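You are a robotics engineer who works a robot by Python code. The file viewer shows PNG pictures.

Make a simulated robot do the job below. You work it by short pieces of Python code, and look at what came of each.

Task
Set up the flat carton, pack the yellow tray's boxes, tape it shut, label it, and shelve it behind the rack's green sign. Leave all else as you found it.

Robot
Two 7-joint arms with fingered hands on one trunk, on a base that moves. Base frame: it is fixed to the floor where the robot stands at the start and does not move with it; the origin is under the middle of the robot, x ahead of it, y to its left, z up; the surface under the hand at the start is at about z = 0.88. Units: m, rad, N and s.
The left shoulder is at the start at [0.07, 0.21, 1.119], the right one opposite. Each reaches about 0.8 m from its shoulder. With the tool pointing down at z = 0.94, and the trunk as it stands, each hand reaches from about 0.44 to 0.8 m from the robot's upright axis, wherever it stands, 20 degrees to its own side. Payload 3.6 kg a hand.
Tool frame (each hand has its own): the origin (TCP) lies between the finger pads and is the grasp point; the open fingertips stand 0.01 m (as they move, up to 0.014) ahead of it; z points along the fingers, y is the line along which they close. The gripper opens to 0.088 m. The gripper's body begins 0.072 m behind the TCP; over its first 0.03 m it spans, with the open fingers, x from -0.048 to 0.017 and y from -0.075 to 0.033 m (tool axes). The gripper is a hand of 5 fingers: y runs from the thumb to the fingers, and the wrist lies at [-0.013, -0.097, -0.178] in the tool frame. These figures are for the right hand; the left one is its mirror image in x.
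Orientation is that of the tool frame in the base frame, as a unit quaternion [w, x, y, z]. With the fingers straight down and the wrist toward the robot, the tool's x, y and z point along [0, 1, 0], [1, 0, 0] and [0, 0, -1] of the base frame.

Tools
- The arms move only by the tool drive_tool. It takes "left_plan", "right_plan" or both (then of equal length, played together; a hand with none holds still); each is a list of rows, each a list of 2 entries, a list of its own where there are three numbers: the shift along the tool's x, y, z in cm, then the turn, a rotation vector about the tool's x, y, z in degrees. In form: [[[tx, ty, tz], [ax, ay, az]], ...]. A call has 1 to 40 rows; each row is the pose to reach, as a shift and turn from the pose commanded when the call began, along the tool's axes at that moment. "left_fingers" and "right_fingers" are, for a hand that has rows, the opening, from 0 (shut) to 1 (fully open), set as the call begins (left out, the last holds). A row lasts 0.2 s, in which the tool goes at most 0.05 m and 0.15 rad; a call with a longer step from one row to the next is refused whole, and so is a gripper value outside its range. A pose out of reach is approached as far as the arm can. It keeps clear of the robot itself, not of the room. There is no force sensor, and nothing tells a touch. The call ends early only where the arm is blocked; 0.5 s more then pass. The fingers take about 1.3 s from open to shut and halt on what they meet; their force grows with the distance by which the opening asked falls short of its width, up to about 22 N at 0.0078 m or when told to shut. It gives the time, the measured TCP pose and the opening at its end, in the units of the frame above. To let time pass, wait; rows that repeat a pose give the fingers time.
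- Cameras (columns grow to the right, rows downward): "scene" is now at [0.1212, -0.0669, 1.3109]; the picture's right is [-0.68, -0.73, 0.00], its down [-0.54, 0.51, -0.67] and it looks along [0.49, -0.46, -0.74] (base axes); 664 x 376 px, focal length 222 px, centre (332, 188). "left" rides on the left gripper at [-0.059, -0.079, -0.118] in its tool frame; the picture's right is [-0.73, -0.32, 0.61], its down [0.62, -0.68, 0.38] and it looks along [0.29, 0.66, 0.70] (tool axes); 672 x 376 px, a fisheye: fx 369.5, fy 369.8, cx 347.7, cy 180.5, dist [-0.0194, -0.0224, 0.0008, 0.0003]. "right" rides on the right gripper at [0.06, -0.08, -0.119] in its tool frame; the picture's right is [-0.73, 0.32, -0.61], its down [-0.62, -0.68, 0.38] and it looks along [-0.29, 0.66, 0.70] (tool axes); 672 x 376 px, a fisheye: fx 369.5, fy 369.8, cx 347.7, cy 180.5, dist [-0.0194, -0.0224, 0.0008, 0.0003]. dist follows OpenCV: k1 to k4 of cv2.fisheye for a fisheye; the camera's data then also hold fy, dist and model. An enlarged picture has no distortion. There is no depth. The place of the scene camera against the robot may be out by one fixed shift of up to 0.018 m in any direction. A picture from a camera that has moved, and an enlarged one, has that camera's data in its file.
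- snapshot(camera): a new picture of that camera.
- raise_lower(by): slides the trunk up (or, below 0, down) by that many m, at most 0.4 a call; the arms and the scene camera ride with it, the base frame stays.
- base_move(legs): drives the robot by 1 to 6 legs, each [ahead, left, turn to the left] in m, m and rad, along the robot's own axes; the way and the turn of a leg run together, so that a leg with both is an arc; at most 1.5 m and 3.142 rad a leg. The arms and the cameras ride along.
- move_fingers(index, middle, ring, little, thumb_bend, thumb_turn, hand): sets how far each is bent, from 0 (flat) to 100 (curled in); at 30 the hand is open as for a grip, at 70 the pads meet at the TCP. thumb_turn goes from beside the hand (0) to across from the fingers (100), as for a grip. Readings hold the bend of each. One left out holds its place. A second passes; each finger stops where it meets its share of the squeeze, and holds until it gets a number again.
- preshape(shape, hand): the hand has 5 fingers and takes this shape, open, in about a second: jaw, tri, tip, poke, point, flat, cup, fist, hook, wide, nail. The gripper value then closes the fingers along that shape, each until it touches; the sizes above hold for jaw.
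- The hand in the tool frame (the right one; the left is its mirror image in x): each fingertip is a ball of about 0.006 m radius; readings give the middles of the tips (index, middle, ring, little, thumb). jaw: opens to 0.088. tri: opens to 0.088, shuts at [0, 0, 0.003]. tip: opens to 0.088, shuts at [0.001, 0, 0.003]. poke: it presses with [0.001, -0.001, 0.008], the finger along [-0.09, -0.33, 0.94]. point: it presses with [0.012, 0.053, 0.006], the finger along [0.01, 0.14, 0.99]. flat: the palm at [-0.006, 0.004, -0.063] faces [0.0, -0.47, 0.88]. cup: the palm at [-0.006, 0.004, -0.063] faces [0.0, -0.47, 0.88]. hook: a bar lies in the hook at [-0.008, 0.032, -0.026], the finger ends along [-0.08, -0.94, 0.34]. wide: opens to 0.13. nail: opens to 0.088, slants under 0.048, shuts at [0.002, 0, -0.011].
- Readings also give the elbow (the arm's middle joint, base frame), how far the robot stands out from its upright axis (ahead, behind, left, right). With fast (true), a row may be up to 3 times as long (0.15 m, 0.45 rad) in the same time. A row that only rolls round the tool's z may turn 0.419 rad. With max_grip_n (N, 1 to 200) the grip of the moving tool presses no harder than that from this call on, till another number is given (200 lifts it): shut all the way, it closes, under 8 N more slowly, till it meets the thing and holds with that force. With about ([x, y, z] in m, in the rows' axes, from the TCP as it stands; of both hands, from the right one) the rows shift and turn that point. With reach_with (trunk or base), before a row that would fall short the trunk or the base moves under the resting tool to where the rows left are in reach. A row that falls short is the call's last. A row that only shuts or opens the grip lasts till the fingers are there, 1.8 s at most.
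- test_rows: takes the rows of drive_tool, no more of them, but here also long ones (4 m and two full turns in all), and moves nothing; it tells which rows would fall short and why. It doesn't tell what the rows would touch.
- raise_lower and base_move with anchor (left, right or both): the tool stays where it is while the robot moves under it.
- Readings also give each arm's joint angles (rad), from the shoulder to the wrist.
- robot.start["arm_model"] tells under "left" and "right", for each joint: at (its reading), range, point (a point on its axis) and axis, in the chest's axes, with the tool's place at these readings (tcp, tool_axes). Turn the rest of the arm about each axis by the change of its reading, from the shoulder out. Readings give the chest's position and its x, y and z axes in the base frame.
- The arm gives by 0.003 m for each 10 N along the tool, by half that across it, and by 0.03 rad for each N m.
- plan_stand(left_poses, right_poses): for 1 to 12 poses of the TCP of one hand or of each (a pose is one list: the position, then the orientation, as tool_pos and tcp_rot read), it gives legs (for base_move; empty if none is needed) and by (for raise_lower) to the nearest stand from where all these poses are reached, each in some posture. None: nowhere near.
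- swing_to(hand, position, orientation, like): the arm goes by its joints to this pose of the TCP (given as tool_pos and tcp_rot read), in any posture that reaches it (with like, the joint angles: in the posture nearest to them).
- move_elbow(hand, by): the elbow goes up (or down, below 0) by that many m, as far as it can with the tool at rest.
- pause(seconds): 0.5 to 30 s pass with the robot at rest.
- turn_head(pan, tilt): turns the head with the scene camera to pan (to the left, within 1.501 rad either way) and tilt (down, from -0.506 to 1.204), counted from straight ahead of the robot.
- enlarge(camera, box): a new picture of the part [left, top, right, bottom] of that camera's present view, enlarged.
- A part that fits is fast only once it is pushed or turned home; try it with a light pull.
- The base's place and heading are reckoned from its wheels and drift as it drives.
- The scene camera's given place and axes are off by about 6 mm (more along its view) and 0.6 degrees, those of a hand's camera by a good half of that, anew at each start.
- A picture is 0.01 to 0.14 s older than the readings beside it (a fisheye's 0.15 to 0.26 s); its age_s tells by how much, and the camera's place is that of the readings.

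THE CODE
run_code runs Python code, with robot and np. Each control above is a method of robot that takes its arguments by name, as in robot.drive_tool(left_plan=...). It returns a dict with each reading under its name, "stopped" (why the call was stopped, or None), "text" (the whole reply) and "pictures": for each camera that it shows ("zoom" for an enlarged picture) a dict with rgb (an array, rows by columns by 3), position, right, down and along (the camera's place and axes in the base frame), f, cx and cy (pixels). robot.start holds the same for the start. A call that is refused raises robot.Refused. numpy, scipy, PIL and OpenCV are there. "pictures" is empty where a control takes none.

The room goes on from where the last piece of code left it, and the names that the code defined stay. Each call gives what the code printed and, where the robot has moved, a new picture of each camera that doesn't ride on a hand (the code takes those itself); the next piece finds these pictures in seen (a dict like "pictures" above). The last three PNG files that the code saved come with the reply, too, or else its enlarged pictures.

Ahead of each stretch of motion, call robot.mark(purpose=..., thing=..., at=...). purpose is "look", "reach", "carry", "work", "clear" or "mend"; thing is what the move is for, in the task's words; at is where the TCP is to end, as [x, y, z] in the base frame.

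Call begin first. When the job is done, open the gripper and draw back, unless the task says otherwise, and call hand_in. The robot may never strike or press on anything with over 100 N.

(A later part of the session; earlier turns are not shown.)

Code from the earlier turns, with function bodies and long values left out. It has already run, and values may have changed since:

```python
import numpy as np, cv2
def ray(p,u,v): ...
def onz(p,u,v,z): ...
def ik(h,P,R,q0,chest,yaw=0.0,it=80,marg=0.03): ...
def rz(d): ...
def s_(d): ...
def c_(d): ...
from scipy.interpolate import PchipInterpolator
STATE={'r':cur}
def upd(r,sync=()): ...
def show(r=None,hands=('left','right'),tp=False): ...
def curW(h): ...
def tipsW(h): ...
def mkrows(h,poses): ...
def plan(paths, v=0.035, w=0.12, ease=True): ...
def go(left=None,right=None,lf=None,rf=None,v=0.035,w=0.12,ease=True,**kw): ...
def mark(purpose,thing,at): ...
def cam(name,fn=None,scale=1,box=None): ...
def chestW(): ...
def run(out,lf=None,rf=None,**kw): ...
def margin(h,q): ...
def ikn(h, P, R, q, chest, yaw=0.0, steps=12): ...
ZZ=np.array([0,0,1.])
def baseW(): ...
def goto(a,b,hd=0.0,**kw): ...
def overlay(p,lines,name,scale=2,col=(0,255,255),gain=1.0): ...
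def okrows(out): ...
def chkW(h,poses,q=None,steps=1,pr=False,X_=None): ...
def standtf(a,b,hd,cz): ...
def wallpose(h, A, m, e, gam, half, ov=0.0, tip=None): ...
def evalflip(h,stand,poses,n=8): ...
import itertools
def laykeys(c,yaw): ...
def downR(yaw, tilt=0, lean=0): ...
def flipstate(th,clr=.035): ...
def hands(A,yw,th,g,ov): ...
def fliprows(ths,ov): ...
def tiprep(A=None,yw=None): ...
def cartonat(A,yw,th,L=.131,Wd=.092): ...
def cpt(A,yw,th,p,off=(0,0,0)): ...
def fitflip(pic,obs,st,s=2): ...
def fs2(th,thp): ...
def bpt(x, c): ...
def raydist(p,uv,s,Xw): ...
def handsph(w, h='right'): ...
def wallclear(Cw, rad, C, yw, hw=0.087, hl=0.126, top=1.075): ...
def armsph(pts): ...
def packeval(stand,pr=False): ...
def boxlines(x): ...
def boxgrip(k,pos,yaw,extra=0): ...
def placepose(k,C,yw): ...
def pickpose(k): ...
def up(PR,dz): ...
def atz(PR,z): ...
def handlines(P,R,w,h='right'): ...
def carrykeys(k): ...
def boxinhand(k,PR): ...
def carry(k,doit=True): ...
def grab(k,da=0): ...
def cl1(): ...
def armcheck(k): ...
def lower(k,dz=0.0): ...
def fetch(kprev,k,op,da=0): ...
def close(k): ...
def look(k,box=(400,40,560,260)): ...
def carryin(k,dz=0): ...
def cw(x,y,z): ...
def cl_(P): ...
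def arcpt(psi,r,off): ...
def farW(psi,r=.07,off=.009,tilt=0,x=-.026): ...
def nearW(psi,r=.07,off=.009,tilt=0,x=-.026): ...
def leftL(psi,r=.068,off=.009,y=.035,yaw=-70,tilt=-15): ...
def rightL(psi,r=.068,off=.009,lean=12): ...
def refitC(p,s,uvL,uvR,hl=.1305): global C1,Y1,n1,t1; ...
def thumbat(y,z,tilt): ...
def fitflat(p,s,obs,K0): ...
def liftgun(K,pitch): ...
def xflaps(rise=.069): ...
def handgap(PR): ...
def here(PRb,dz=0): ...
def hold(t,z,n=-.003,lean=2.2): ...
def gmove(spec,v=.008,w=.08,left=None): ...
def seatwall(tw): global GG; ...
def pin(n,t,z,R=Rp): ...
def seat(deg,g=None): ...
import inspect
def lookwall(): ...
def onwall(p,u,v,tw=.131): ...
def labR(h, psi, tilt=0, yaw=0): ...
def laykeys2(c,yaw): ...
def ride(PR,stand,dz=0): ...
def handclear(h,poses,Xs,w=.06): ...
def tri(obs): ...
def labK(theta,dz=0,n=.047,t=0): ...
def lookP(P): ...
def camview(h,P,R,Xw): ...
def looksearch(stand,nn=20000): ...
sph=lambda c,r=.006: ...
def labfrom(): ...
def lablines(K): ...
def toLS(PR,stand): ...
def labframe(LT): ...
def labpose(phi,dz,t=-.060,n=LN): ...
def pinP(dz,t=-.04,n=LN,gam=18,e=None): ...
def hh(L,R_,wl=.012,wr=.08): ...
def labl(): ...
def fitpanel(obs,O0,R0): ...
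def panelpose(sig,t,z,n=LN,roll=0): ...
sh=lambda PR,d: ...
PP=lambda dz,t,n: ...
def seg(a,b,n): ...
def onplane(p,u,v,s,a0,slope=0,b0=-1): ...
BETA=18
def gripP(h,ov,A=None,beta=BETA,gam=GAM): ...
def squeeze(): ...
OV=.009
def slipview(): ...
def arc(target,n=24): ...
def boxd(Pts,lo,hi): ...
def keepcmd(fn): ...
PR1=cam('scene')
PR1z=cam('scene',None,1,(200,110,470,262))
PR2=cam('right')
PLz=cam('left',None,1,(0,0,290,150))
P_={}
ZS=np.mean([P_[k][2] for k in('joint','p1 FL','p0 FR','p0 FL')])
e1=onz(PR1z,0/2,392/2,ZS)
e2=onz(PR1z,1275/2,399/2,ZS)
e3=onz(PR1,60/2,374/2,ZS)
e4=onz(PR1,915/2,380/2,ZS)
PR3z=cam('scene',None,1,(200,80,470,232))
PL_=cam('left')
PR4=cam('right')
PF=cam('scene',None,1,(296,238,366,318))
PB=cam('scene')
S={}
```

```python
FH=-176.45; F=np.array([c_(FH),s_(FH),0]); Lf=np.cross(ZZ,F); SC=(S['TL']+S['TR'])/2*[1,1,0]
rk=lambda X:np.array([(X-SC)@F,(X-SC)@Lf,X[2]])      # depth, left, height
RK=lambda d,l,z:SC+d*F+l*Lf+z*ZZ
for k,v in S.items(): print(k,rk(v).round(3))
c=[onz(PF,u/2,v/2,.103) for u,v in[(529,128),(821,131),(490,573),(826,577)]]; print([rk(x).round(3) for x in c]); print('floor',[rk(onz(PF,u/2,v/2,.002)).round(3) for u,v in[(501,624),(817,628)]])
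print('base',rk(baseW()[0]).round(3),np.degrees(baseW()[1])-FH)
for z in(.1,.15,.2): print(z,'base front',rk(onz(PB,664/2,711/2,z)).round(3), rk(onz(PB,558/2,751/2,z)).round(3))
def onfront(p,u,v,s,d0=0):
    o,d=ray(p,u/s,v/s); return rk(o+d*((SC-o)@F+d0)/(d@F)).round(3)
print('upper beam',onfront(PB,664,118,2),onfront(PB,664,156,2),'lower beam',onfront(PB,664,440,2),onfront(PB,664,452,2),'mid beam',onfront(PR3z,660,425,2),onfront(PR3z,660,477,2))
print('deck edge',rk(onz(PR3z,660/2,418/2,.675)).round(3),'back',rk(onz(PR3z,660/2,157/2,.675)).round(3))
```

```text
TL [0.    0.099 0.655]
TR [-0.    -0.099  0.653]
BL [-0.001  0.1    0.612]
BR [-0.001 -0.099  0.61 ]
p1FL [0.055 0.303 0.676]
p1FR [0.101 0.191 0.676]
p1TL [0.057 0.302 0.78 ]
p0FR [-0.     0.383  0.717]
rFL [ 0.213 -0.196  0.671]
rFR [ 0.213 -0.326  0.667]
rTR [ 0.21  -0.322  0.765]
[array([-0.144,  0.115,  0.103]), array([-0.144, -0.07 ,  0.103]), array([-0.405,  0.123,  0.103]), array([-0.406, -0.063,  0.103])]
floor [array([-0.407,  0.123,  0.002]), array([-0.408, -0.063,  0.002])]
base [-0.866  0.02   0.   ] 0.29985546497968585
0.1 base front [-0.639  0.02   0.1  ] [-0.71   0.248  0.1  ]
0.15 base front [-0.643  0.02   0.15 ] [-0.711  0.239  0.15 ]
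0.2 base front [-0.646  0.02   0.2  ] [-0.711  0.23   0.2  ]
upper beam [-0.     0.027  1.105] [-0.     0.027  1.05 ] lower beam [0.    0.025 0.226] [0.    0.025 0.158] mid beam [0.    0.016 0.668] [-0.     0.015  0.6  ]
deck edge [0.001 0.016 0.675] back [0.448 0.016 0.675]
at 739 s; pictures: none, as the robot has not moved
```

```python
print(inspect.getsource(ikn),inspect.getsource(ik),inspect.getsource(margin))
CD,CLf,CYAW=-.275,.0265,-1.8
def gripK(h,d,l,z,yaw=0,ov=OV,beta=BETA,gam=36.3,zc=.071,back=.004):
    Fw=rz(yaw)@F; Lw=rz(yaw)@Lf; m=Lw if h=='right' else -Lw; e=Fw*c_(beta)-ZZ*s_(beta)
    return wallpose(h,RK(d,l,z+zc)-back*Fw,m,e,gam,.092,ov,tip=np.array([0,0,.003]))
def track(h,poses,q,stand,steps=0,pr=False):
    f,fx,ch=standtf(*stand); qs=[]; w=9; dq=0; el=[]
    for PR in poses:
        q2,e,pts=(ikn(h,*f(PR),np.array(q),ch,0,steps=steps) if steps else ik(h,*f(PR),np.array(q),ch,0)); 
        if qs: dq=max(dq,np.abs(q2-q).max())
        q=q2; qs.append(q); el.append(pts[3]); w=min(w,margin(h,q).min() if e<1.5e-3 else -10*e)
    qs=np.array(qs)
    if pr: print(np.c_[qs,el][::pr].round(2))
    return round(float(w),2),round(float(np.abs(qs[:,5]).min()),2),round(float(dq),2),qs
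def liftkeys(dend=.06): return [(CD,CLf,0),(CD,CLf,.04),(-.235,.02,.25),(-.19,.01,.55),(-.165,0,.69),(-.10,-.005,.705),(dend,-.01,.70),(dend,-.01,.672)]
def dense(keys,step=.025):
    k=np.array(keys); s=np.r_[0,np.cumsum(np.linalg.norm(np.diff(k,axis=0),axis=1))]; return PchipInterpolator(s,k)(np.linspace(0,s[-1],int(s[-1]/step)+2))
q0={h:np.array(STATE['r'][h+'_joint angles']) for h in('left','right')}; res=[]
for x0,cz in itertools.product([.39,.41],[.56,.60,.64]):
    b=RK(CD-x0,.012,0); stand=(b[0],b[1],FH,cz); row=[]
    for h in('left','right'):
        appr=[gripK(h,CD+(.53-x0)*(1-s),CLf,(cz-.345-.071)*(1-s),ov=-.03) for s in np.linspace(0,1,8)]
        poses=appr+[gripK(h,*k) for k in dense(liftkeys())]
        row.append(track(h,poses,q0[h],stand)[:3]); row.append(track(h,poses,q0[h],stand,steps=1)[:3])
    print(x0,cz,row)
```

```text
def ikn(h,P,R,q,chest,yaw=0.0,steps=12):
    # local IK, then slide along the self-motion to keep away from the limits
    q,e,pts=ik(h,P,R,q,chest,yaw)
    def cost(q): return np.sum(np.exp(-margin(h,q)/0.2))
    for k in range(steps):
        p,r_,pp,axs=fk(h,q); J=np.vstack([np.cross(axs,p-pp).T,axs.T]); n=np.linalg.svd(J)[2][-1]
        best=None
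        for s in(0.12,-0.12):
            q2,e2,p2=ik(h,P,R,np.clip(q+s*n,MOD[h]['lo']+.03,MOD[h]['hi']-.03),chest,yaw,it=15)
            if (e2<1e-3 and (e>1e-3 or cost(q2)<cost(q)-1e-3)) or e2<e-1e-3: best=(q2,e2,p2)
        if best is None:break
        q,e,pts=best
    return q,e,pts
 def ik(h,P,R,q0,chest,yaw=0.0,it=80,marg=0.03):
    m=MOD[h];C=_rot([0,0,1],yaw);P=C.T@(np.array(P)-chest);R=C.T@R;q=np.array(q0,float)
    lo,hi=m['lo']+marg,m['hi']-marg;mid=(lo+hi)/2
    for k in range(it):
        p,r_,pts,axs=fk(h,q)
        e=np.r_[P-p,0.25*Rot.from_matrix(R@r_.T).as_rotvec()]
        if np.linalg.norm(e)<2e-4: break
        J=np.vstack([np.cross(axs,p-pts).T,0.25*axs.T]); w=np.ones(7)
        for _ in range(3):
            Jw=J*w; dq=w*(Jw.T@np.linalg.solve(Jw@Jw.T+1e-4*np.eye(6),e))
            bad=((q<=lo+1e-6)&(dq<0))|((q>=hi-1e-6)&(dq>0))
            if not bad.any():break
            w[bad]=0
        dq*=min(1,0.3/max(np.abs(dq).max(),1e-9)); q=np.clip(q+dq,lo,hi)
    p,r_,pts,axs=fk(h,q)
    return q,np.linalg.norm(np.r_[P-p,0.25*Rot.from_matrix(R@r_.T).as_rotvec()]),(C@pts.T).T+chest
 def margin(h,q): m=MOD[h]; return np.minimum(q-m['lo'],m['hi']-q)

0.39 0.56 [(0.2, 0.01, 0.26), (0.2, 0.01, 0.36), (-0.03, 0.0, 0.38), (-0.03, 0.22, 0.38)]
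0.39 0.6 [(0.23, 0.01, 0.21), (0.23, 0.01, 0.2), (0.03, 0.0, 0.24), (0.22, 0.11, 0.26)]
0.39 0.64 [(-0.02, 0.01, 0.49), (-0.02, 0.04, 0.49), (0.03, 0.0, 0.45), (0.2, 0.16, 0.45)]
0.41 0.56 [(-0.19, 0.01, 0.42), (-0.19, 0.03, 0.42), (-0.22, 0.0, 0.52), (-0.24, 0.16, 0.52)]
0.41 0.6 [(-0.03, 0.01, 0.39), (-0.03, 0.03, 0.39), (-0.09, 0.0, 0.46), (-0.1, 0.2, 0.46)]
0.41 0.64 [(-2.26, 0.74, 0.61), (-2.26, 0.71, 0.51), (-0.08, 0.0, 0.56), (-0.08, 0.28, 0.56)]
at 739 s; pictures: none, as the robot has not moved
```

```python
print('cabinet foot',rk(onz(PB,1052/2,530/2,0)).round(2),'lowest tray corner z=.1',rk(onz(PB,1093/2,535/2,.1)).round(2),'crate',rk(onz(PB,975/2,512/2,.0)).round(2),'upright',rk(onz(PB,848/2,500/2,0)).round(2))
BACK=.016; X0=.40; CZ=.60
b=RK(CD-X0,.012,0); stand=(b[0],b[1],FH,CZ)
for h in('left','right'):
    appr=[gripK(h,CD+(.53-X0)*(1-s),CLf,(CZ-.345-.071)*(1-s),ov=-.03,back=BACK) for s in np.linspace(0,1,8)]
    poses=appr+[gripK(h,*k,back=BACK) for k in dense(liftkeys(.045))]
    print(h,track(h,poses,q0[h],stand,pr=4)[:3],track(h,poses,q0[h],stand,steps=1)[:3])
```

```text
cabinet foot [-0.17 -1.18  0.  ] lowest tray corner z=.1 [-0.23 -1.2   0.1 ] crate [-0.12 -0.97 -0.  ] upright [-0.08 -0.57  0.  ]
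[[ 1.19  0.85 -2.17  1.43 -2.08 -0.73 -1.13  0.27  0.43  0.5 ]
 [ 0.88  0.74 -2.15  1.22 -2.05 -0.93 -1.28  0.25  0.4   0.43]
 [ 0.63  0.53 -2.12  0.93 -2.01 -1.04 -1.34  0.22  0.35  0.37]
 [ 0.84  0.83 -2.09  1.51 -1.95 -0.82 -1.55  0.23  0.42  0.44]
 [ 1.03  1.02 -2.04  1.85 -1.87 -0.59 -1.62  0.22  0.46  0.49]
 [ 1.2   1.18 -1.95  2.1  -1.73 -0.36 -1.65  0.2   0.48  0.54]
 [ 1.4   1.28 -1.84  2.25 -1.35 -0.13 -1.84  0.18  0.5   0.57]
 [ 2.06  1.24 -2.21  2.29 -0.81 -0.06 -2.06  0.18  0.5   0.64]
 [ 2.47  1.13 -2.32  2.21 -0.63  0.08 -1.93  0.18  0.48  0.7 ]
 [ 2.59  1.   -2.22  2.   -0.51  0.26 -1.83  0.18  0.46  0.75]
 [ 2.27  0.81 -1.97  1.57 -0.41  0.42 -2.01  0.25  0.42  0.74]
 [ 2.    0.49 -1.78  0.89 -0.32  0.7  -2.25  0.33  0.33  0.71]]
left (0.22, 0.0, 0.19) (0.22, 0.04, 0.31)
[[ 0.27  0.7  -0.68  1.46  2.41 -0.52  0.04  0.16 -0.39  0.37]
 [ 0.04  0.53 -0.54  1.25  2.47 -0.7  -0.32  0.1  -0.35  0.33]
 [-0.01  0.32 -0.49  0.95  2.48 -0.84 -0.61  0.09 -0.29  0.31]
 [-0.12  0.57 -0.56  1.53  2.44 -0.52 -0.32  0.06 -0.36  0.33]
 [-0.01  0.83 -0.67  1.86  2.43 -0.28 -0.03  0.09 -0.42  0.38]
 [ 0.31  1.09 -0.91  2.1   2.45 -0.07  0.25  0.14 -0.47  0.45]
 [ 1.03  1.27 -1.44  2.26  2.62  0.05  0.42  0.17 -0.49  0.54]
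 [ 1.98  1.27 -2.11  2.29  2.83  0.03  0.56  0.18 -0.49  0.63]
 [ 2.52  1.15 -2.38  2.2   2.83 -0.1   0.88  0.17 -0.48  0.7 ]
 [ 2.67  1.04 -2.32  1.98  2.83 -0.31  1.09  0.16 -0.46  0.75]
 [ 2.3   0.88 -2.01  1.55  2.83 -0.5   1.    0.24 -0.43  0.74]
 [ 1.98  0.55 -1.75  0.84  2.83 -0.8   0.83  0.32 -0.34  0.71]]
right (0.03, 0.01, 0.24) (0.22, 0.1, 0.3)
at 739 s; pictures: none, as the robot has not moved
```

```python
mark('mend','carton',gripK('right',CD,CLf,0,back=BACK)[0])
r=goto(stand[0],stand[1],np.radians(FH)); print(rk(baseW()[0]),np.degrees(baseW()[1]))
dz=CZ-chestW()[2]; print(dz,rk(curW('left')[0]),rk(curW('right')[0]))
assert max(rk(np.array(t))[0] for h in('left','right') for t in tipsW(h))<-.06
upd(robot.raise_lower(by=-.4),('left','right')); upd(robot.raise_lower(by=float(CZ-chestW()[2])),('left','right')); show()
PB=cam('scene'); overlay(PB,[],'s.png',2,gain=1.6)
PF=cam('scene',None,1,(270,170,395,330)); overlay(PF,[],'f.png',2,gain=2.0)
```

```text
[-0.6666  0.0122  0.    ] -176.03555297599414
-0.5696 [-0.1498  0.1271  0.823 ] [-0.1443 -0.0771  0.8232]
t 752.1 stopped None base [-0.8474, -0.3378, -3.13] chest [-0.8253 -0.3858  0.5997]
left W [-1.3342 -0.5319  0.2539] err mm [0. 0. 0.] deg [0. 0. 0.] w 0.0759 bend [37.0, 36.0, 36.0, 37.0, 35.0, 98.0] q [1.161, 0.805, -2.096, 1.457, -1.993, -0.641, -1.229] elb [-1.07 -0.82  0.49]
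right W [-1.3511 -0.3294  0.2544] err mm [0. 0. 0.] deg [0. 0. 0.] w 0.0735 bend [36.0, 36.0, 36.0, 37.0, 37.0, 98.0] q [0.333, 0.667, -0.747, 1.445, 2.374, -0.463, 0.079] elb [-1.02 -0.01  0.37]
at 752 s; pictures: scene, s.png, f.png
```

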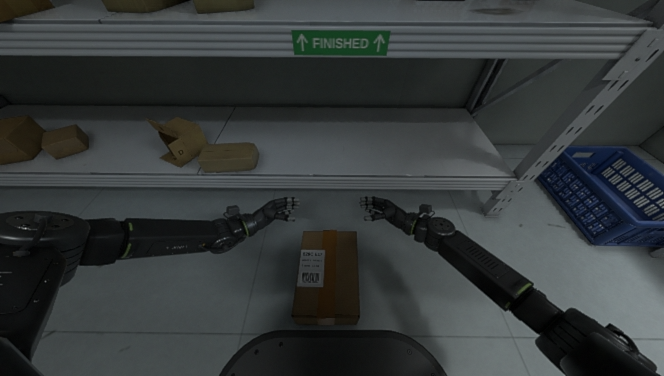

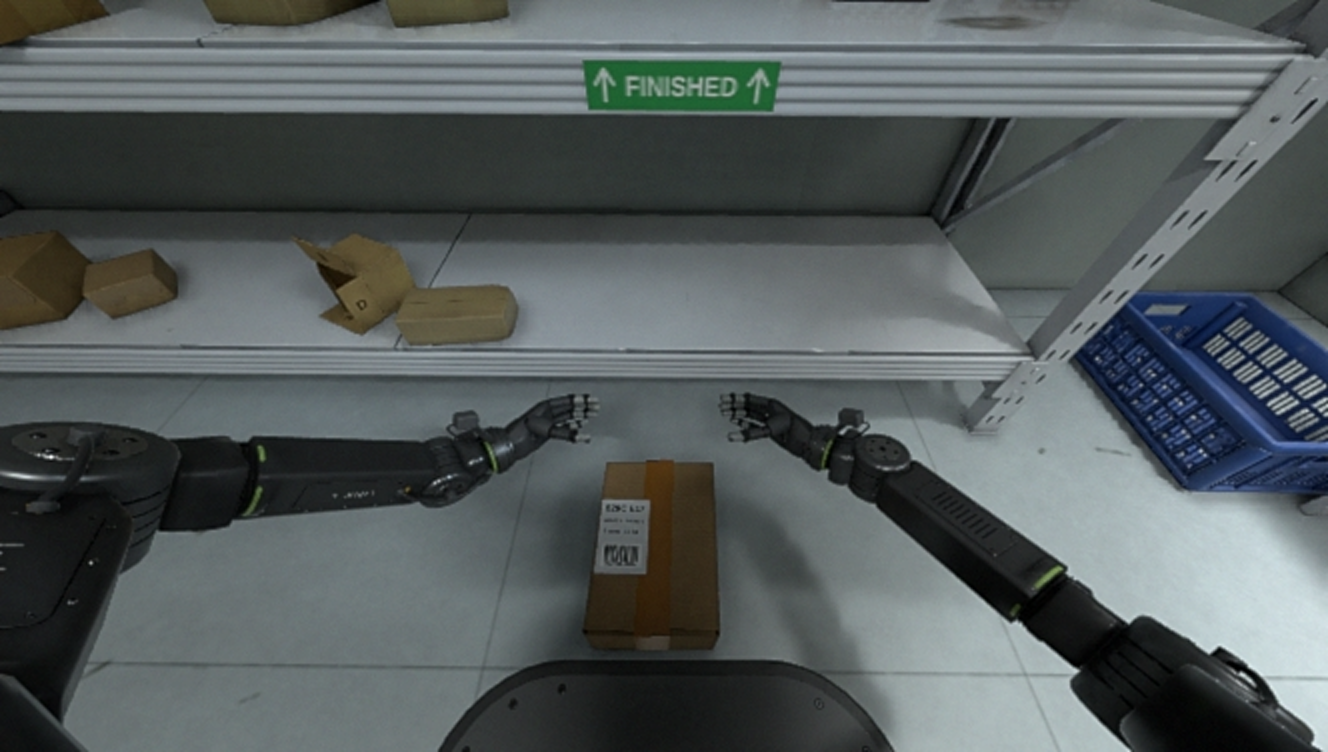

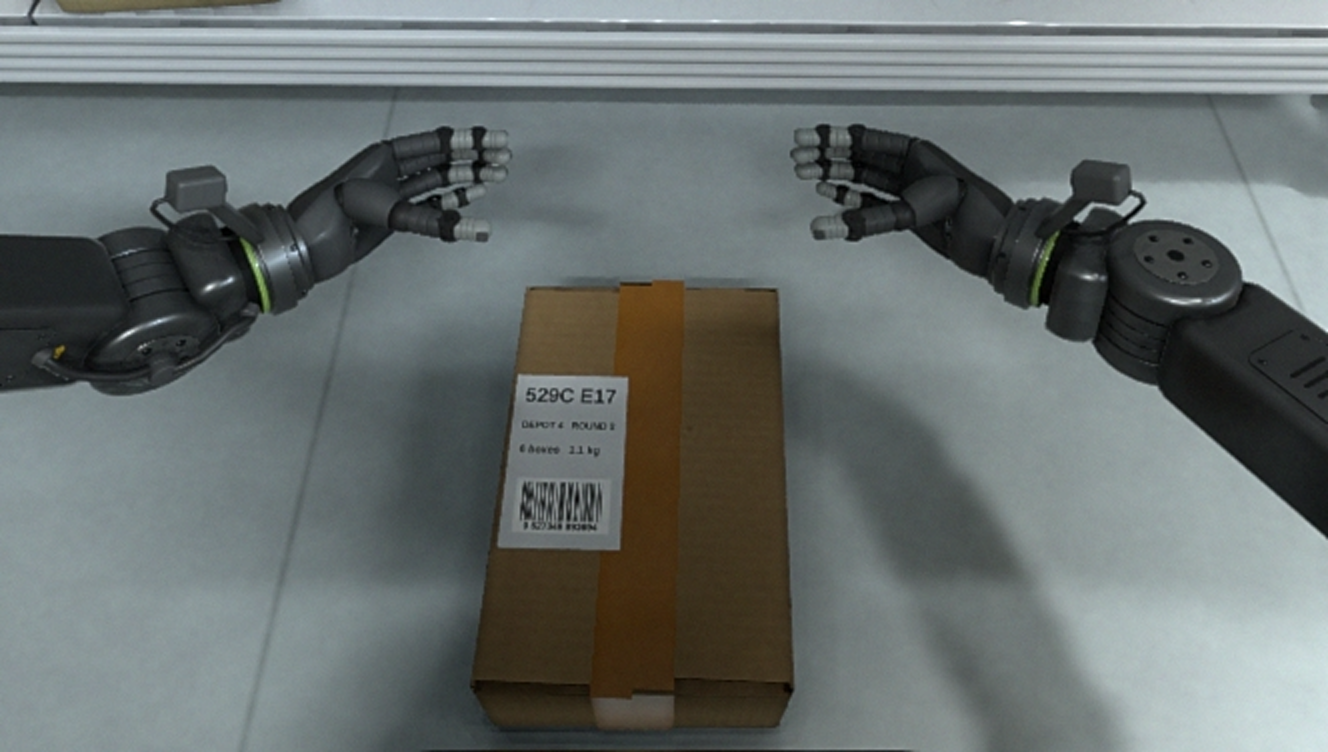

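```python
PSg=cam('scene',None,1,(280,12,400,72)); overlay(PSg,[],'g.png',2,gain=1.4)
PT=cam('scene',None,1,(288,296,364,332)); overlay(PT,[],'t.png',2,gain=2.5)
c=[onz(PF,u/2,v/2,.103) for u,v in[(526,288),(778,290),(472,686),(795,689)]]; print([rk(x).round(4) for x in c])
print('floor',[rk(onz(PF,u/2,v/2,.002)).round(4) for u,v in[(493,725),(777,728)]])
lb=[onz(PF,u/2,v/2,.107) for u,v in[(518,375),(628,377),(620,550),(498,547)]]; print('label',np.linalg.norm(lb[0]-lb[1]),np.linalg.norm(lb[1]-lb[2]))
PL5=cam('left'); overlay(PL5,[],'l.png',1.5,gain=2)
```

```text
[array([-0.1432,  0.1151,  0.103 ]), array([-0.143 , -0.0708,  0.103 ]), array([-0.4025,  0.1218,  0.103 ]), array([-0.4023, -0.0639,  0.103 ])]
floor [array([-0.4051,  0.1215,  0.002 ]), array([-0.4051, -0.062 ,  0.002 ])]
label 0.07602827799426166 0.11399039624212931
at 752 s; pictures: g.png, t.png, l.png
```

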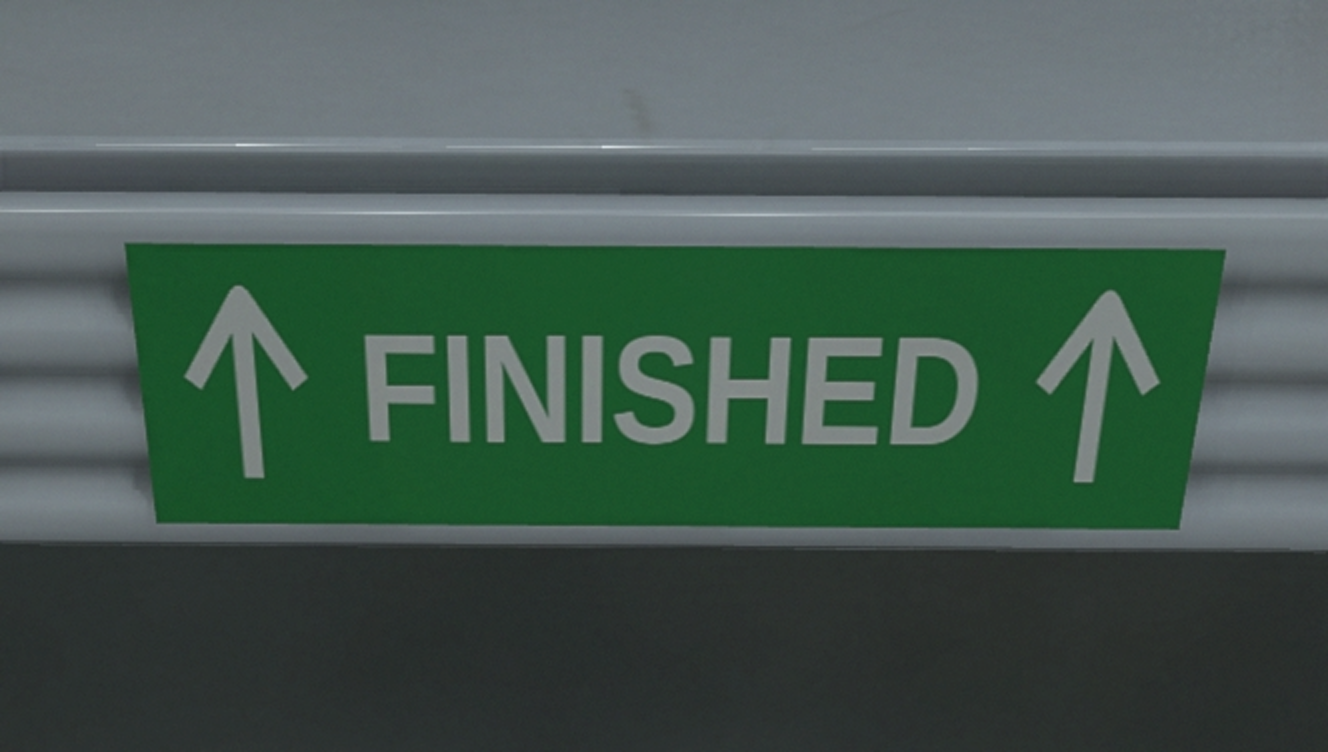

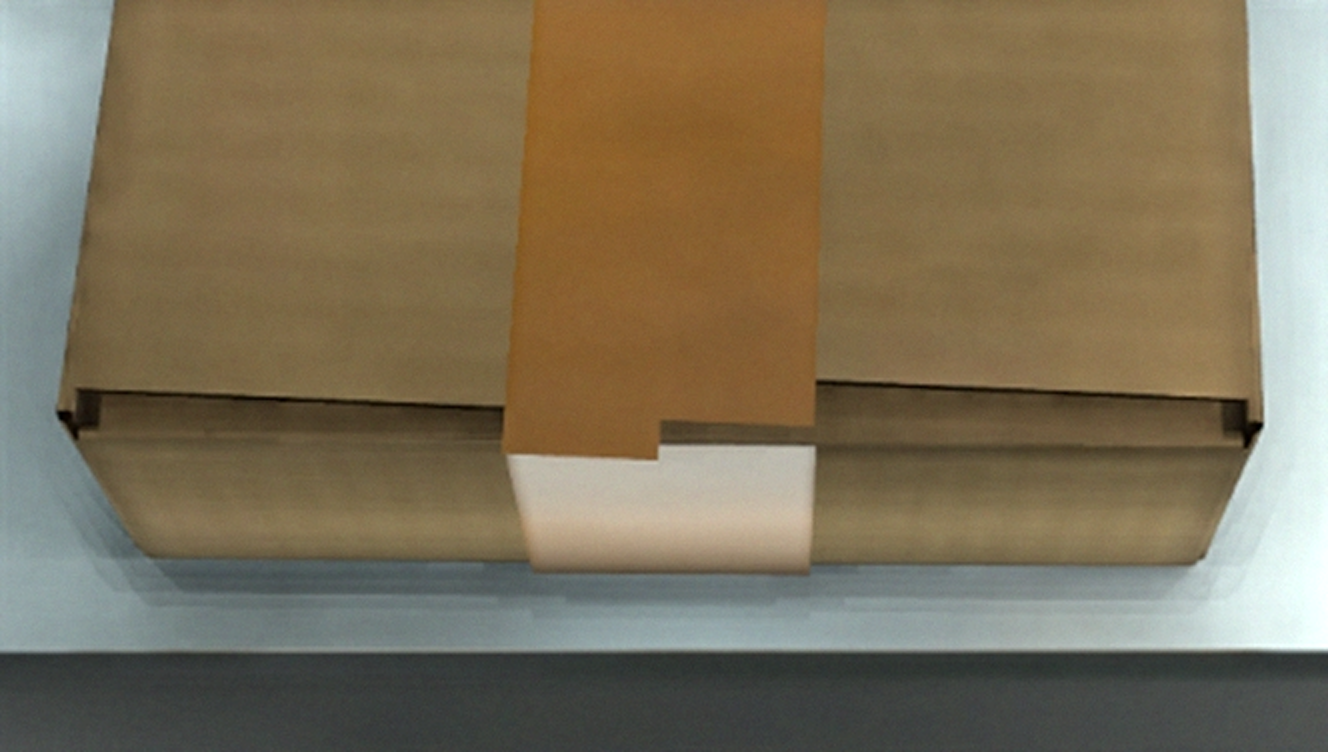

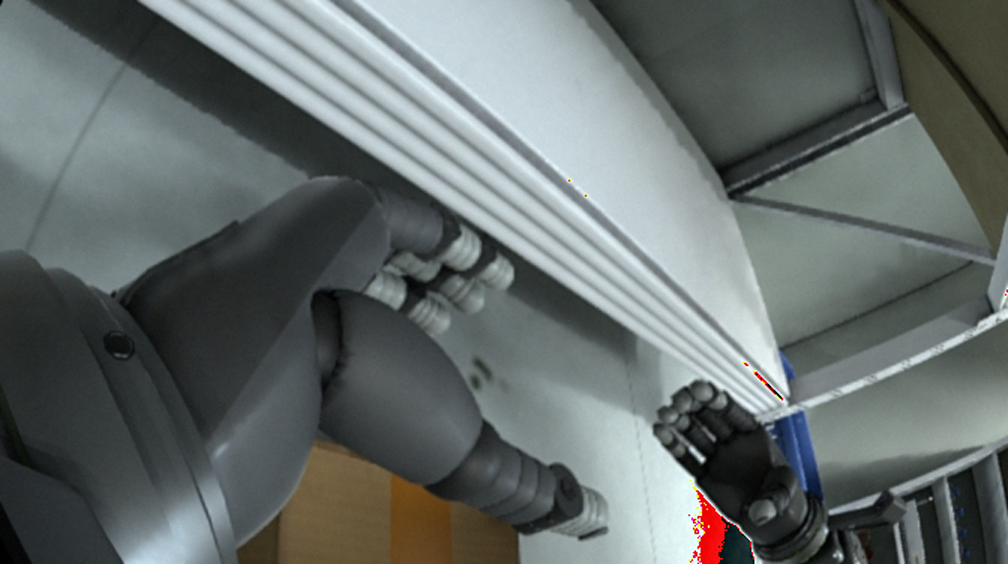

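```python
print('sign',[onfront(PSg,u,v,2) for u,v in[(125,243),(1226,250),(157,523),(1180,529)]],'deck top edge at d=.006',onfront(PSg,664,148,2,.006),'beam top',onfront(PSg,664,213,2,.002))
CD,CLf,CYAW=-.273,.0255,-1.5
XK=np.array([RK(CD,CLf,0)+rz(CYAW)@(x*Lf+y*F)+z*ZZ for x in np.linspace(-.093,.093,13) for y in np.linspace(-.13,.13,19) for z in(np.arange(0,.106,.015) if abs(x)>.09 else [.105])])
g=lambda h,ov,z=0,d=CD:gripK(h,d,CLf,z,CYAW,ov=ov,back=BACK)
out=plan({h:[g(h,-.035,.10,CD+.07),g(h,-.028,.02,CD+.005),g(h,-.012)] for h in('left','right')},[.03,.028,.012])
for h in out: print(h,chkW(h,out[h],X_=XK,steps=1),min(handclear(h,out[h],XK,.075)))
def liftrows(keys,step=.025,ov=OV):
    k=dense(keys,step); return {h:[gripK(h,d,l,z,yaw,ov=ov,back=BACK) for d,l,z,yaw in k*[1,1,1,1000]] for h in('left','right')}
LK=[(CD,CLf,0,-.0015),(CD+.003,CLf,.04,-.0015),(-.235,.02,.25,-.001),(-.195,.01,.55,0),(-.17,0,.69,0),(-.10,-.005,.707,0),(.05,-.01,.70,0),(.05,-.01,.672,0)]
lr=liftrows(LK,.035); allr={h:out[h][1::2]+[out[h][-1]]+lr[h] for h in lr}; print(len(allr['left']))
r=robot.test_rows(left_plan=mkrows('left',allr['left']),right_plan=mkrows('right',allr['right'])); print(r['text'][:900])
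```

```text
sign [array([0.   , 0.1  , 0.654]), array([-0.   , -0.101,  0.653]), array([0.   , 0.1  , 0.607]), array([-0.   , -0.101,  0.607])] deck top edge at d=.006 [0.006 0.002 0.667] beam top [0.002 0.002 0.658]
left (0.42, 0.045, array([ 0.5326,  0.5764, -1.8543,  0.8679, -2.3253, -0.9966, -1.1899])) 0.009
right (0.48, 0.045, array([-0.0771,  0.2562, -0.2375,  0.9666,  2.2338, -0.9308, -0.5123])) 0.009
35
every row is in reach
left fingertips at the last pose, as now bent (base frame): [[-1.591, -0.409, 0.734], [-1.586, -0.408, 0.721], [-1.582, -0.412, 0.708], [-1.577, -0.425, 0.696], [-1.506, -0.41, 0.756]]
right fingertips at the last pose, as now bent (base frame): [[-1.592, -0.229, 0.732], [-1.587, -0.229, 0.719], [-1.583, -0.226, 0.705], [-1.579, -0.213, 0.693], [-1.507, -0.226, 0.754]]
at 752 s; pictures: scene
```

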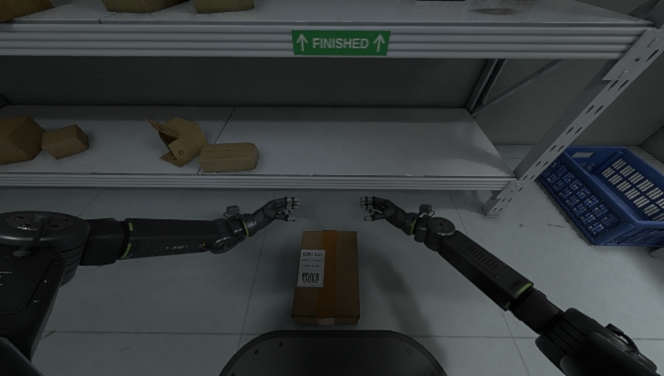

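```python
assert okrows(out)
mark('reach','carton',g('right',0)[0]); run(out); show()
for h in out: print([rk(np.array(t)).round(4).tolist() for t in tipsW(h)])
def klines(d,l,z,yaw):
    c=lambda x,y,zz:RK(d,l,z+zz)+rz(yaw)@(x*Lf+y*F); L=[]
    for zz in(0,.105): L.append([c(x*.093,y*.13,zz) for x,y in[(-1,-1),(-1,1),(1,1),(1,-1),(-1,-1)]])
    for x in(-1,1):
        for y in(-1,1): L.append([c(x*.093,y*.13,0),c(x*.093,y*.13,.105)])
    return [[a+(b-a)*f for a,b in zip(l_,l_[1:]) for f in np.linspace(0,1,8)] for l_ in L]
PF=cam('scene',None,1,(240,210,425,340)); overlay(PF,klines(CD,CLf,0,CYAW),'f.png',2,gain=2.0)
pr=cam('right'); overlay(pr,klines(CD,CLf,0,CYAW),'r.png',1.5,gain=1.8)
pl=cam('left'); overlay(pl,klines(CD,CLf,0,CYAW),'l.png',1.5,gain=1.8)
```

```text
t 755.7 stopped None base [-0.8474, -0.3378, -3.13] chest [-0.8253 -0.3858  0.5997]
left W [-1.2007 -0.5361  0.0697] err mm [-2.1 -0.2 -1.3] deg [-0.   0.2  0.1] w 0.0759 bend [37.0, 36.0, 36.0, 37.0, 35.0, 98.0] q [0.628, 0.532, -2.11, 0.852, -2.087, -1.082, -1.255] elb [-1.02 -0.74  0.37]
right W [-1.2087 -0.3108  0.0694] err mm [-2.  -0.7 -1.6] deg [-0.   0.2 -0.1] w 0.0735 bend [36.0, 36.0, 36.0, 37.0, 37.0, 98.0] q [-0.042, 0.328, -0.405, 0.955, 2.44, -0.869, -0.595] elb [-0.93 -0.09  0.31]
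[[-0.2416, 0.1343, 0.0619], [-0.2469, 0.1333, 0.0476], [-0.2504, 0.1371, 0.0347], [-0.2548, 0.1506, 0.0222], [-0.3255, 0.138, 0.0833]]
[[-0.2462, -0.0847, 0.0609], [-0.2516, -0.0839, 0.0475], [-0.2546, -0.0876, 0.0341], [-0.2603, -0.0999, 0.0224], [-0.3319, -0.0842, 0.0827]]
at 756 s; pictures: scene, f.png, r.png, l.png
```

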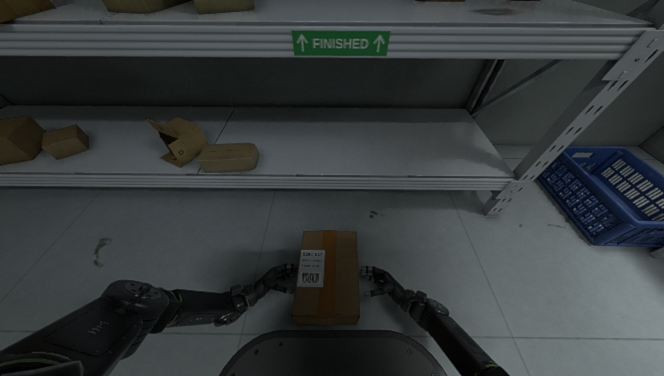

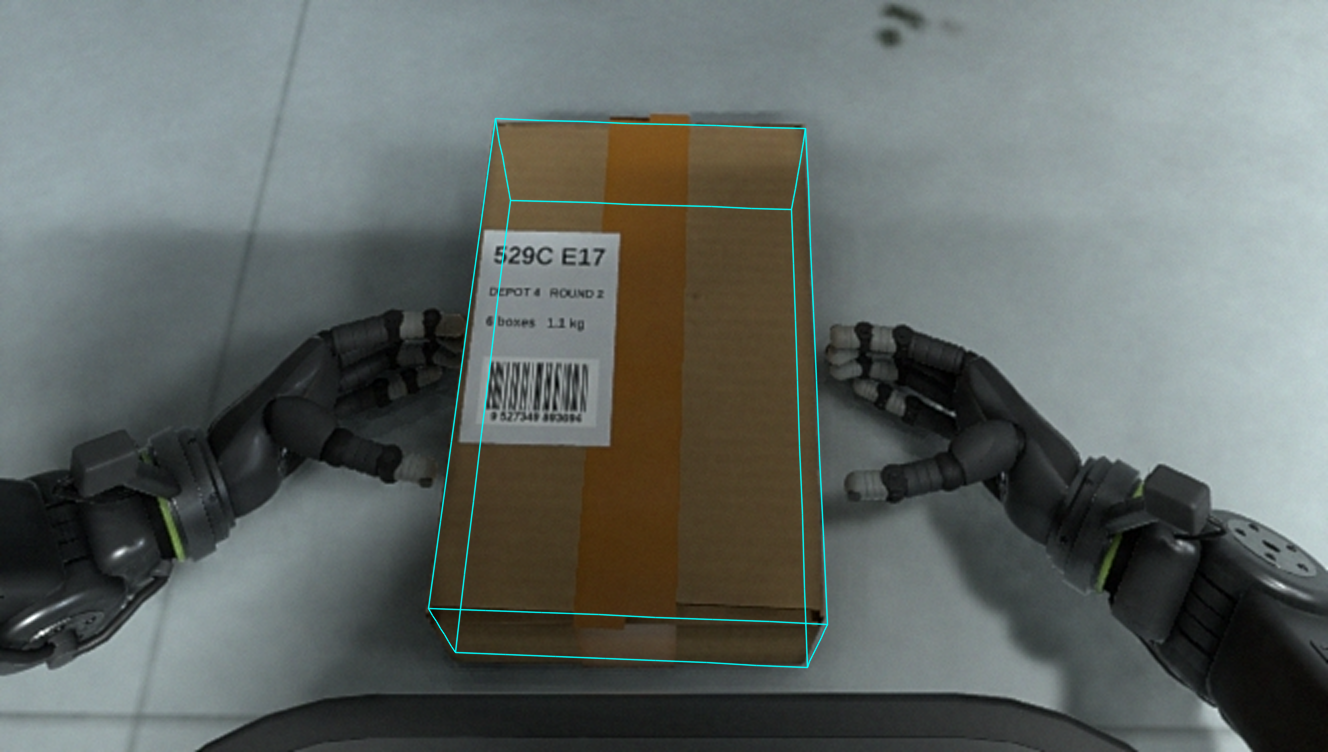

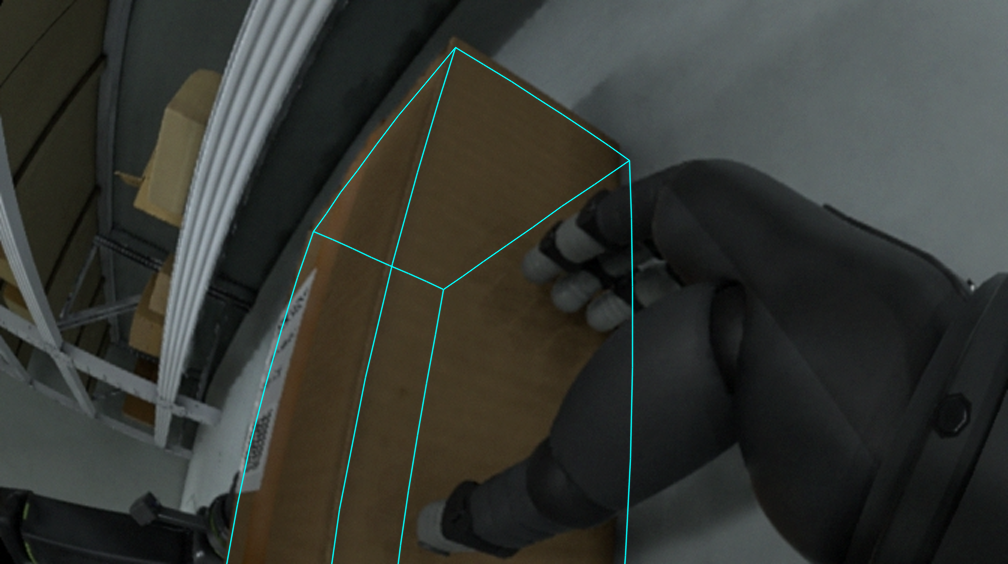

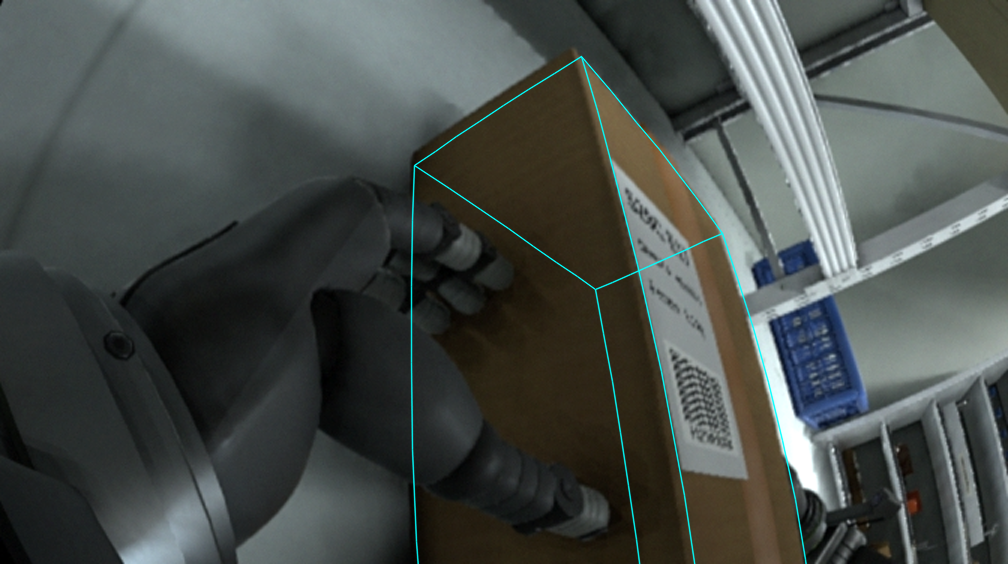

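```python
BACK=.012; OV=.0098
mark('work','carton',g('right',OV)[0])
go(left=[g('left',0),g('left',OV)],right=[g('right',0),g('right',OV)],v=[.007,.003]); squeeze()
PGr=cam('right'); PGl=cam('left')
mark('carry','carton',gripK('right',.05,-.01,.667,back=BACK)[0])
go(left=[g('left',OV,.012),g('left',OV,.045,CD+.004)],right=[g('right',OV,.012),g('right',OV,.045,CD+.004)],v=[.005,.011]); squeeze(); show()
PGl2,PGr2=slipview()
PF=cam('scene',None,1,(240,210,425,340)); overlay(PF,klines(CD+.004,CLf,.04,CYAW),'f.png',2,gain=2.0)
```

```text
left err tool mm [ -0.2   3.4 -13.3] rot [-1.1  0.4  0.3] bend [36.0, 38.0, 36.0, 37.0, 37.0, 98.0] tips [[-0.005, 0.044, 0.004], [0.009, 0.042, 0.002], [0.023, 0.043, 0.0], [0.0, -0.047, 0.002]]
right err tool mm [-1.9  4.2 -9.7] rot [-1.8 -0.4 -0.2] bend [35.0, 37.0, 36.0, 37.0, 37.0, 98.0] tips [[0.005, 0.043, 0.004], [-0.009, 0.042, 0.003], [-0.023, 0.044, -0.001], [-0.0, -0.044, 0.002]]
span 0.2053 cmd 0.1824
left err tool mm [ 3.   2.  -8.7] rot [-2.2  0.4 -0.4] bend [37.0, 31.0, 36.0, 37.0, 36.0, 97.0] tips [[-0.005, 0.043, 0.004], [0.01, 0.049, 0.002], [0.023, 0.043, 0.0], [-0.001, -0.044, 0.004]]
right err tool mm [-3.9  4.7 -9.8] rot [-2.3 -0.4  0.3] bend [37.0, 34.0, 36.0, 37.0, 37.0, 98.0] tips [[0.005, 0.042, 0.004], [-0.009, 0.046, 0.002], [-0.023, 0.044, -0.001], [0.001, -0.043, 0.002]]
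span 0.2008 cmd 0.1824
t 759.8 stopped None base [-0.8474, -0.3378, -3.13] chest [-0.8251 -0.3865  0.599 ]
left W [-1.2082 -0.5232  0.1125] err mm [-0.8 -8.7 -3.5] deg [-1.  -0.5  2. ] w 0.0765 bend [37.0, 31.0, 36.0, 37.0, 36.0, 97.0] q [0.749, 0.681, -2.108, 1.215, -1.991, -0.92, -1.431] elb [-1.03 -0.79  0.4 ]
right W [-1.2176 -0.3226  0.1108] err mm [-3.7  9.6 -5.2] deg [ 1.1 -0.3 -2.1] w 0.0747 bend [37.0, 34.0, 36.0, 37.0, 37.0, 98.0] q [-0.133, 0.412, -0.435, 1.272, 2.409, -0.654, -0.452] elb [-0.9  -0.07  0.31]
at 760 s; pictures: scene, slip.png, f.png
```

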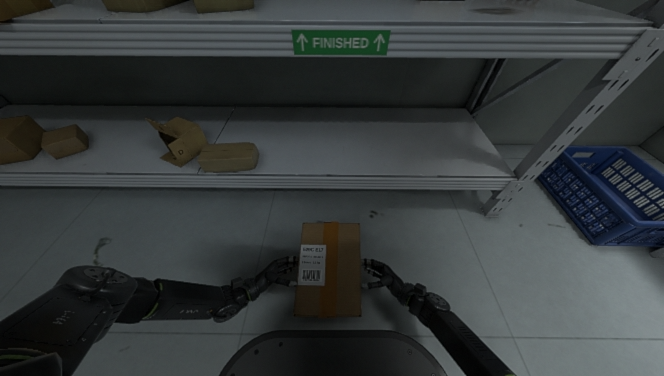

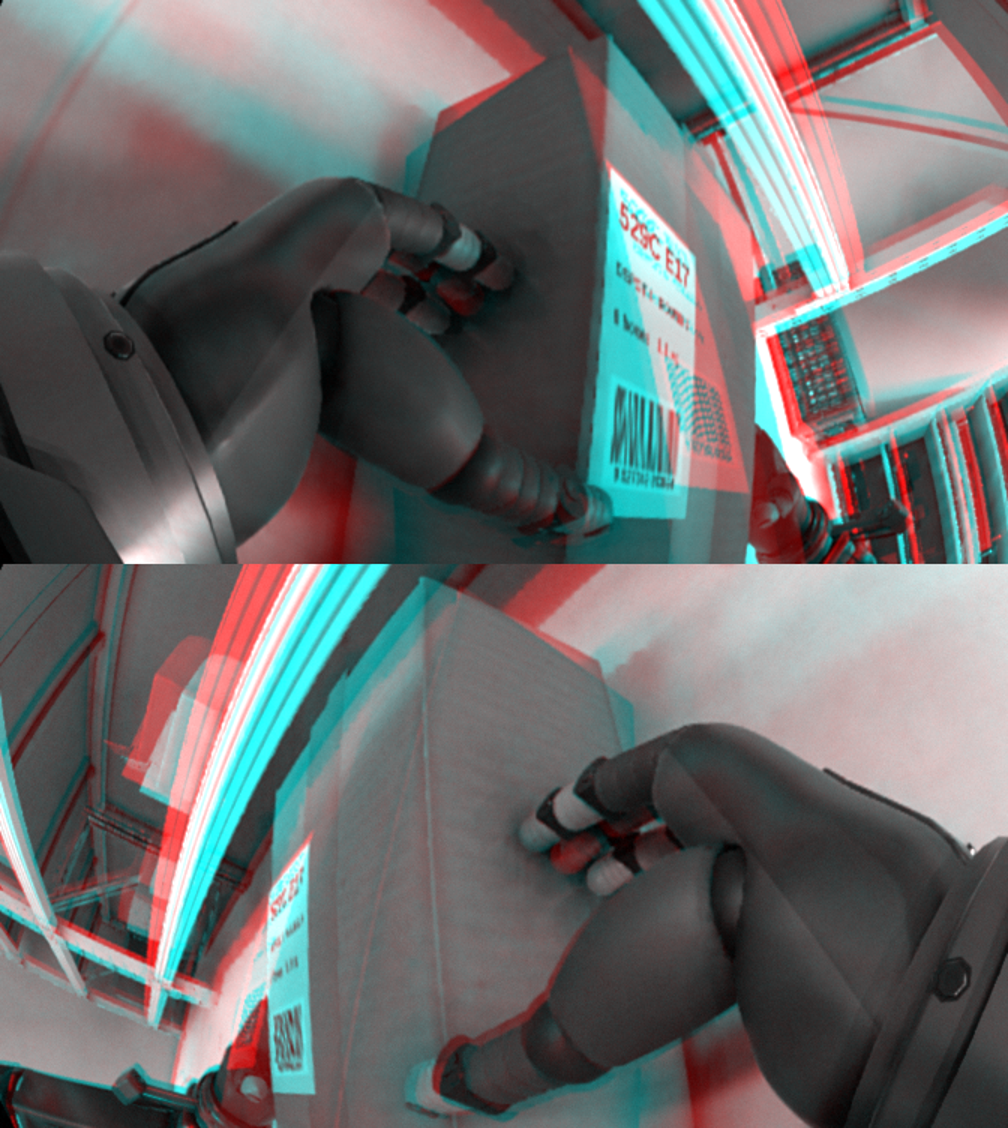

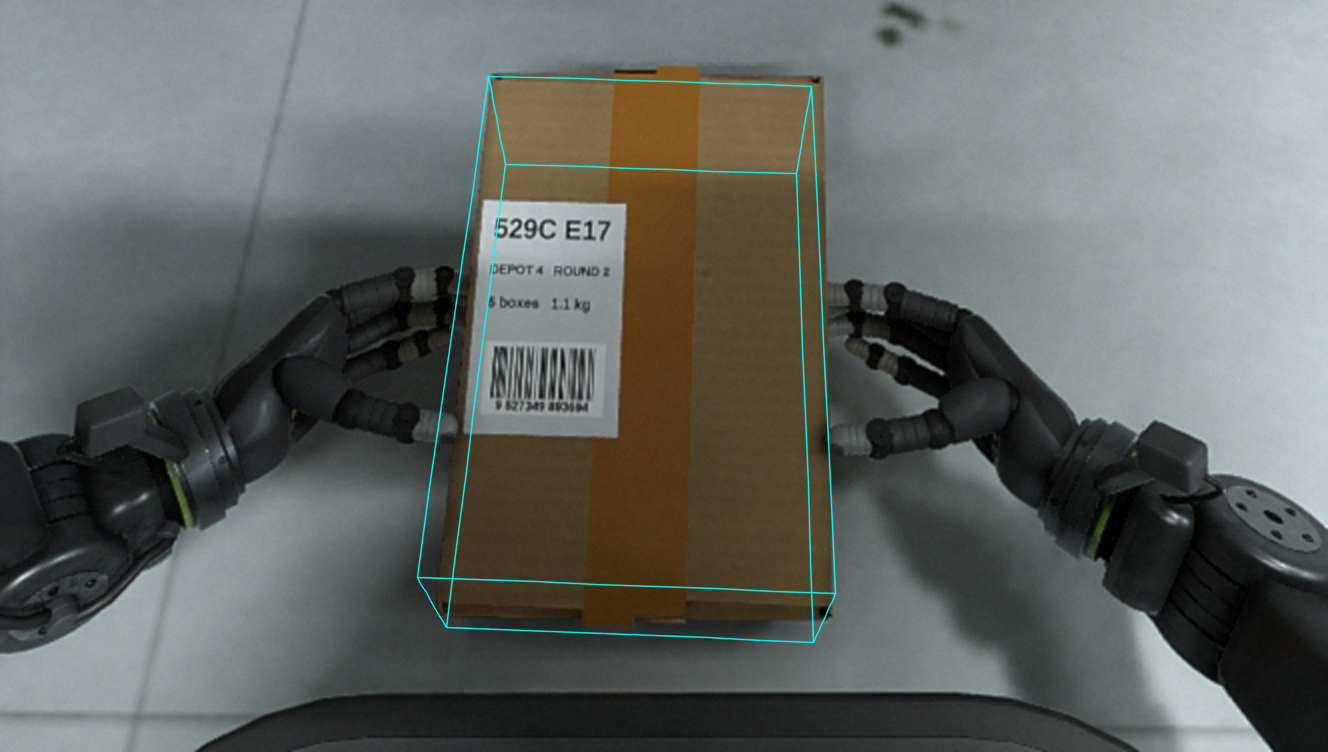

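```python
overlay(PGl2,klines(CD+.004,CLf,.04,CYAW),'l.png',2,gain=2); overlay(PGr2,klines(CD+.004,CLf,.04,CYAW),'r.png',2,gain=2)
for h in('left','right'): print([rk(np.array(t)).round(4).tolist() for t in tipsW(h)])
for nm,a_,b_ in [('lab FL',(484,200),(817,222)),('lab NL',(465,432),(783,686))]:
    x,e=tri([(PF,2,a_),(PGl2,2,b_)]); print(nm,rk(x).round(4),e)
```

```text
[[-0.2351, 0.1219, 0.1036], [-0.2339, 0.1241, 0.0872], [-0.244, 0.1255, 0.0772], [-0.2491, 0.139, 0.0649], [-0.3186, 0.1217, 0.1269]]
[[-0.2392, -0.0736, 0.1023], [-0.239, -0.0761, 0.0874], [-0.2454, -0.0782, 0.0752], [-0.2515, -0.0905, 0.0638], [-0.3207, -0.0704, 0.1254]]
lab FL [-0.212   0.1119  0.1485] 0.004445858880597698
lab NL [-0.322   0.1108  0.119 ] 0.004197567721736503
at 760 s; pictures: l.png, r.png
```

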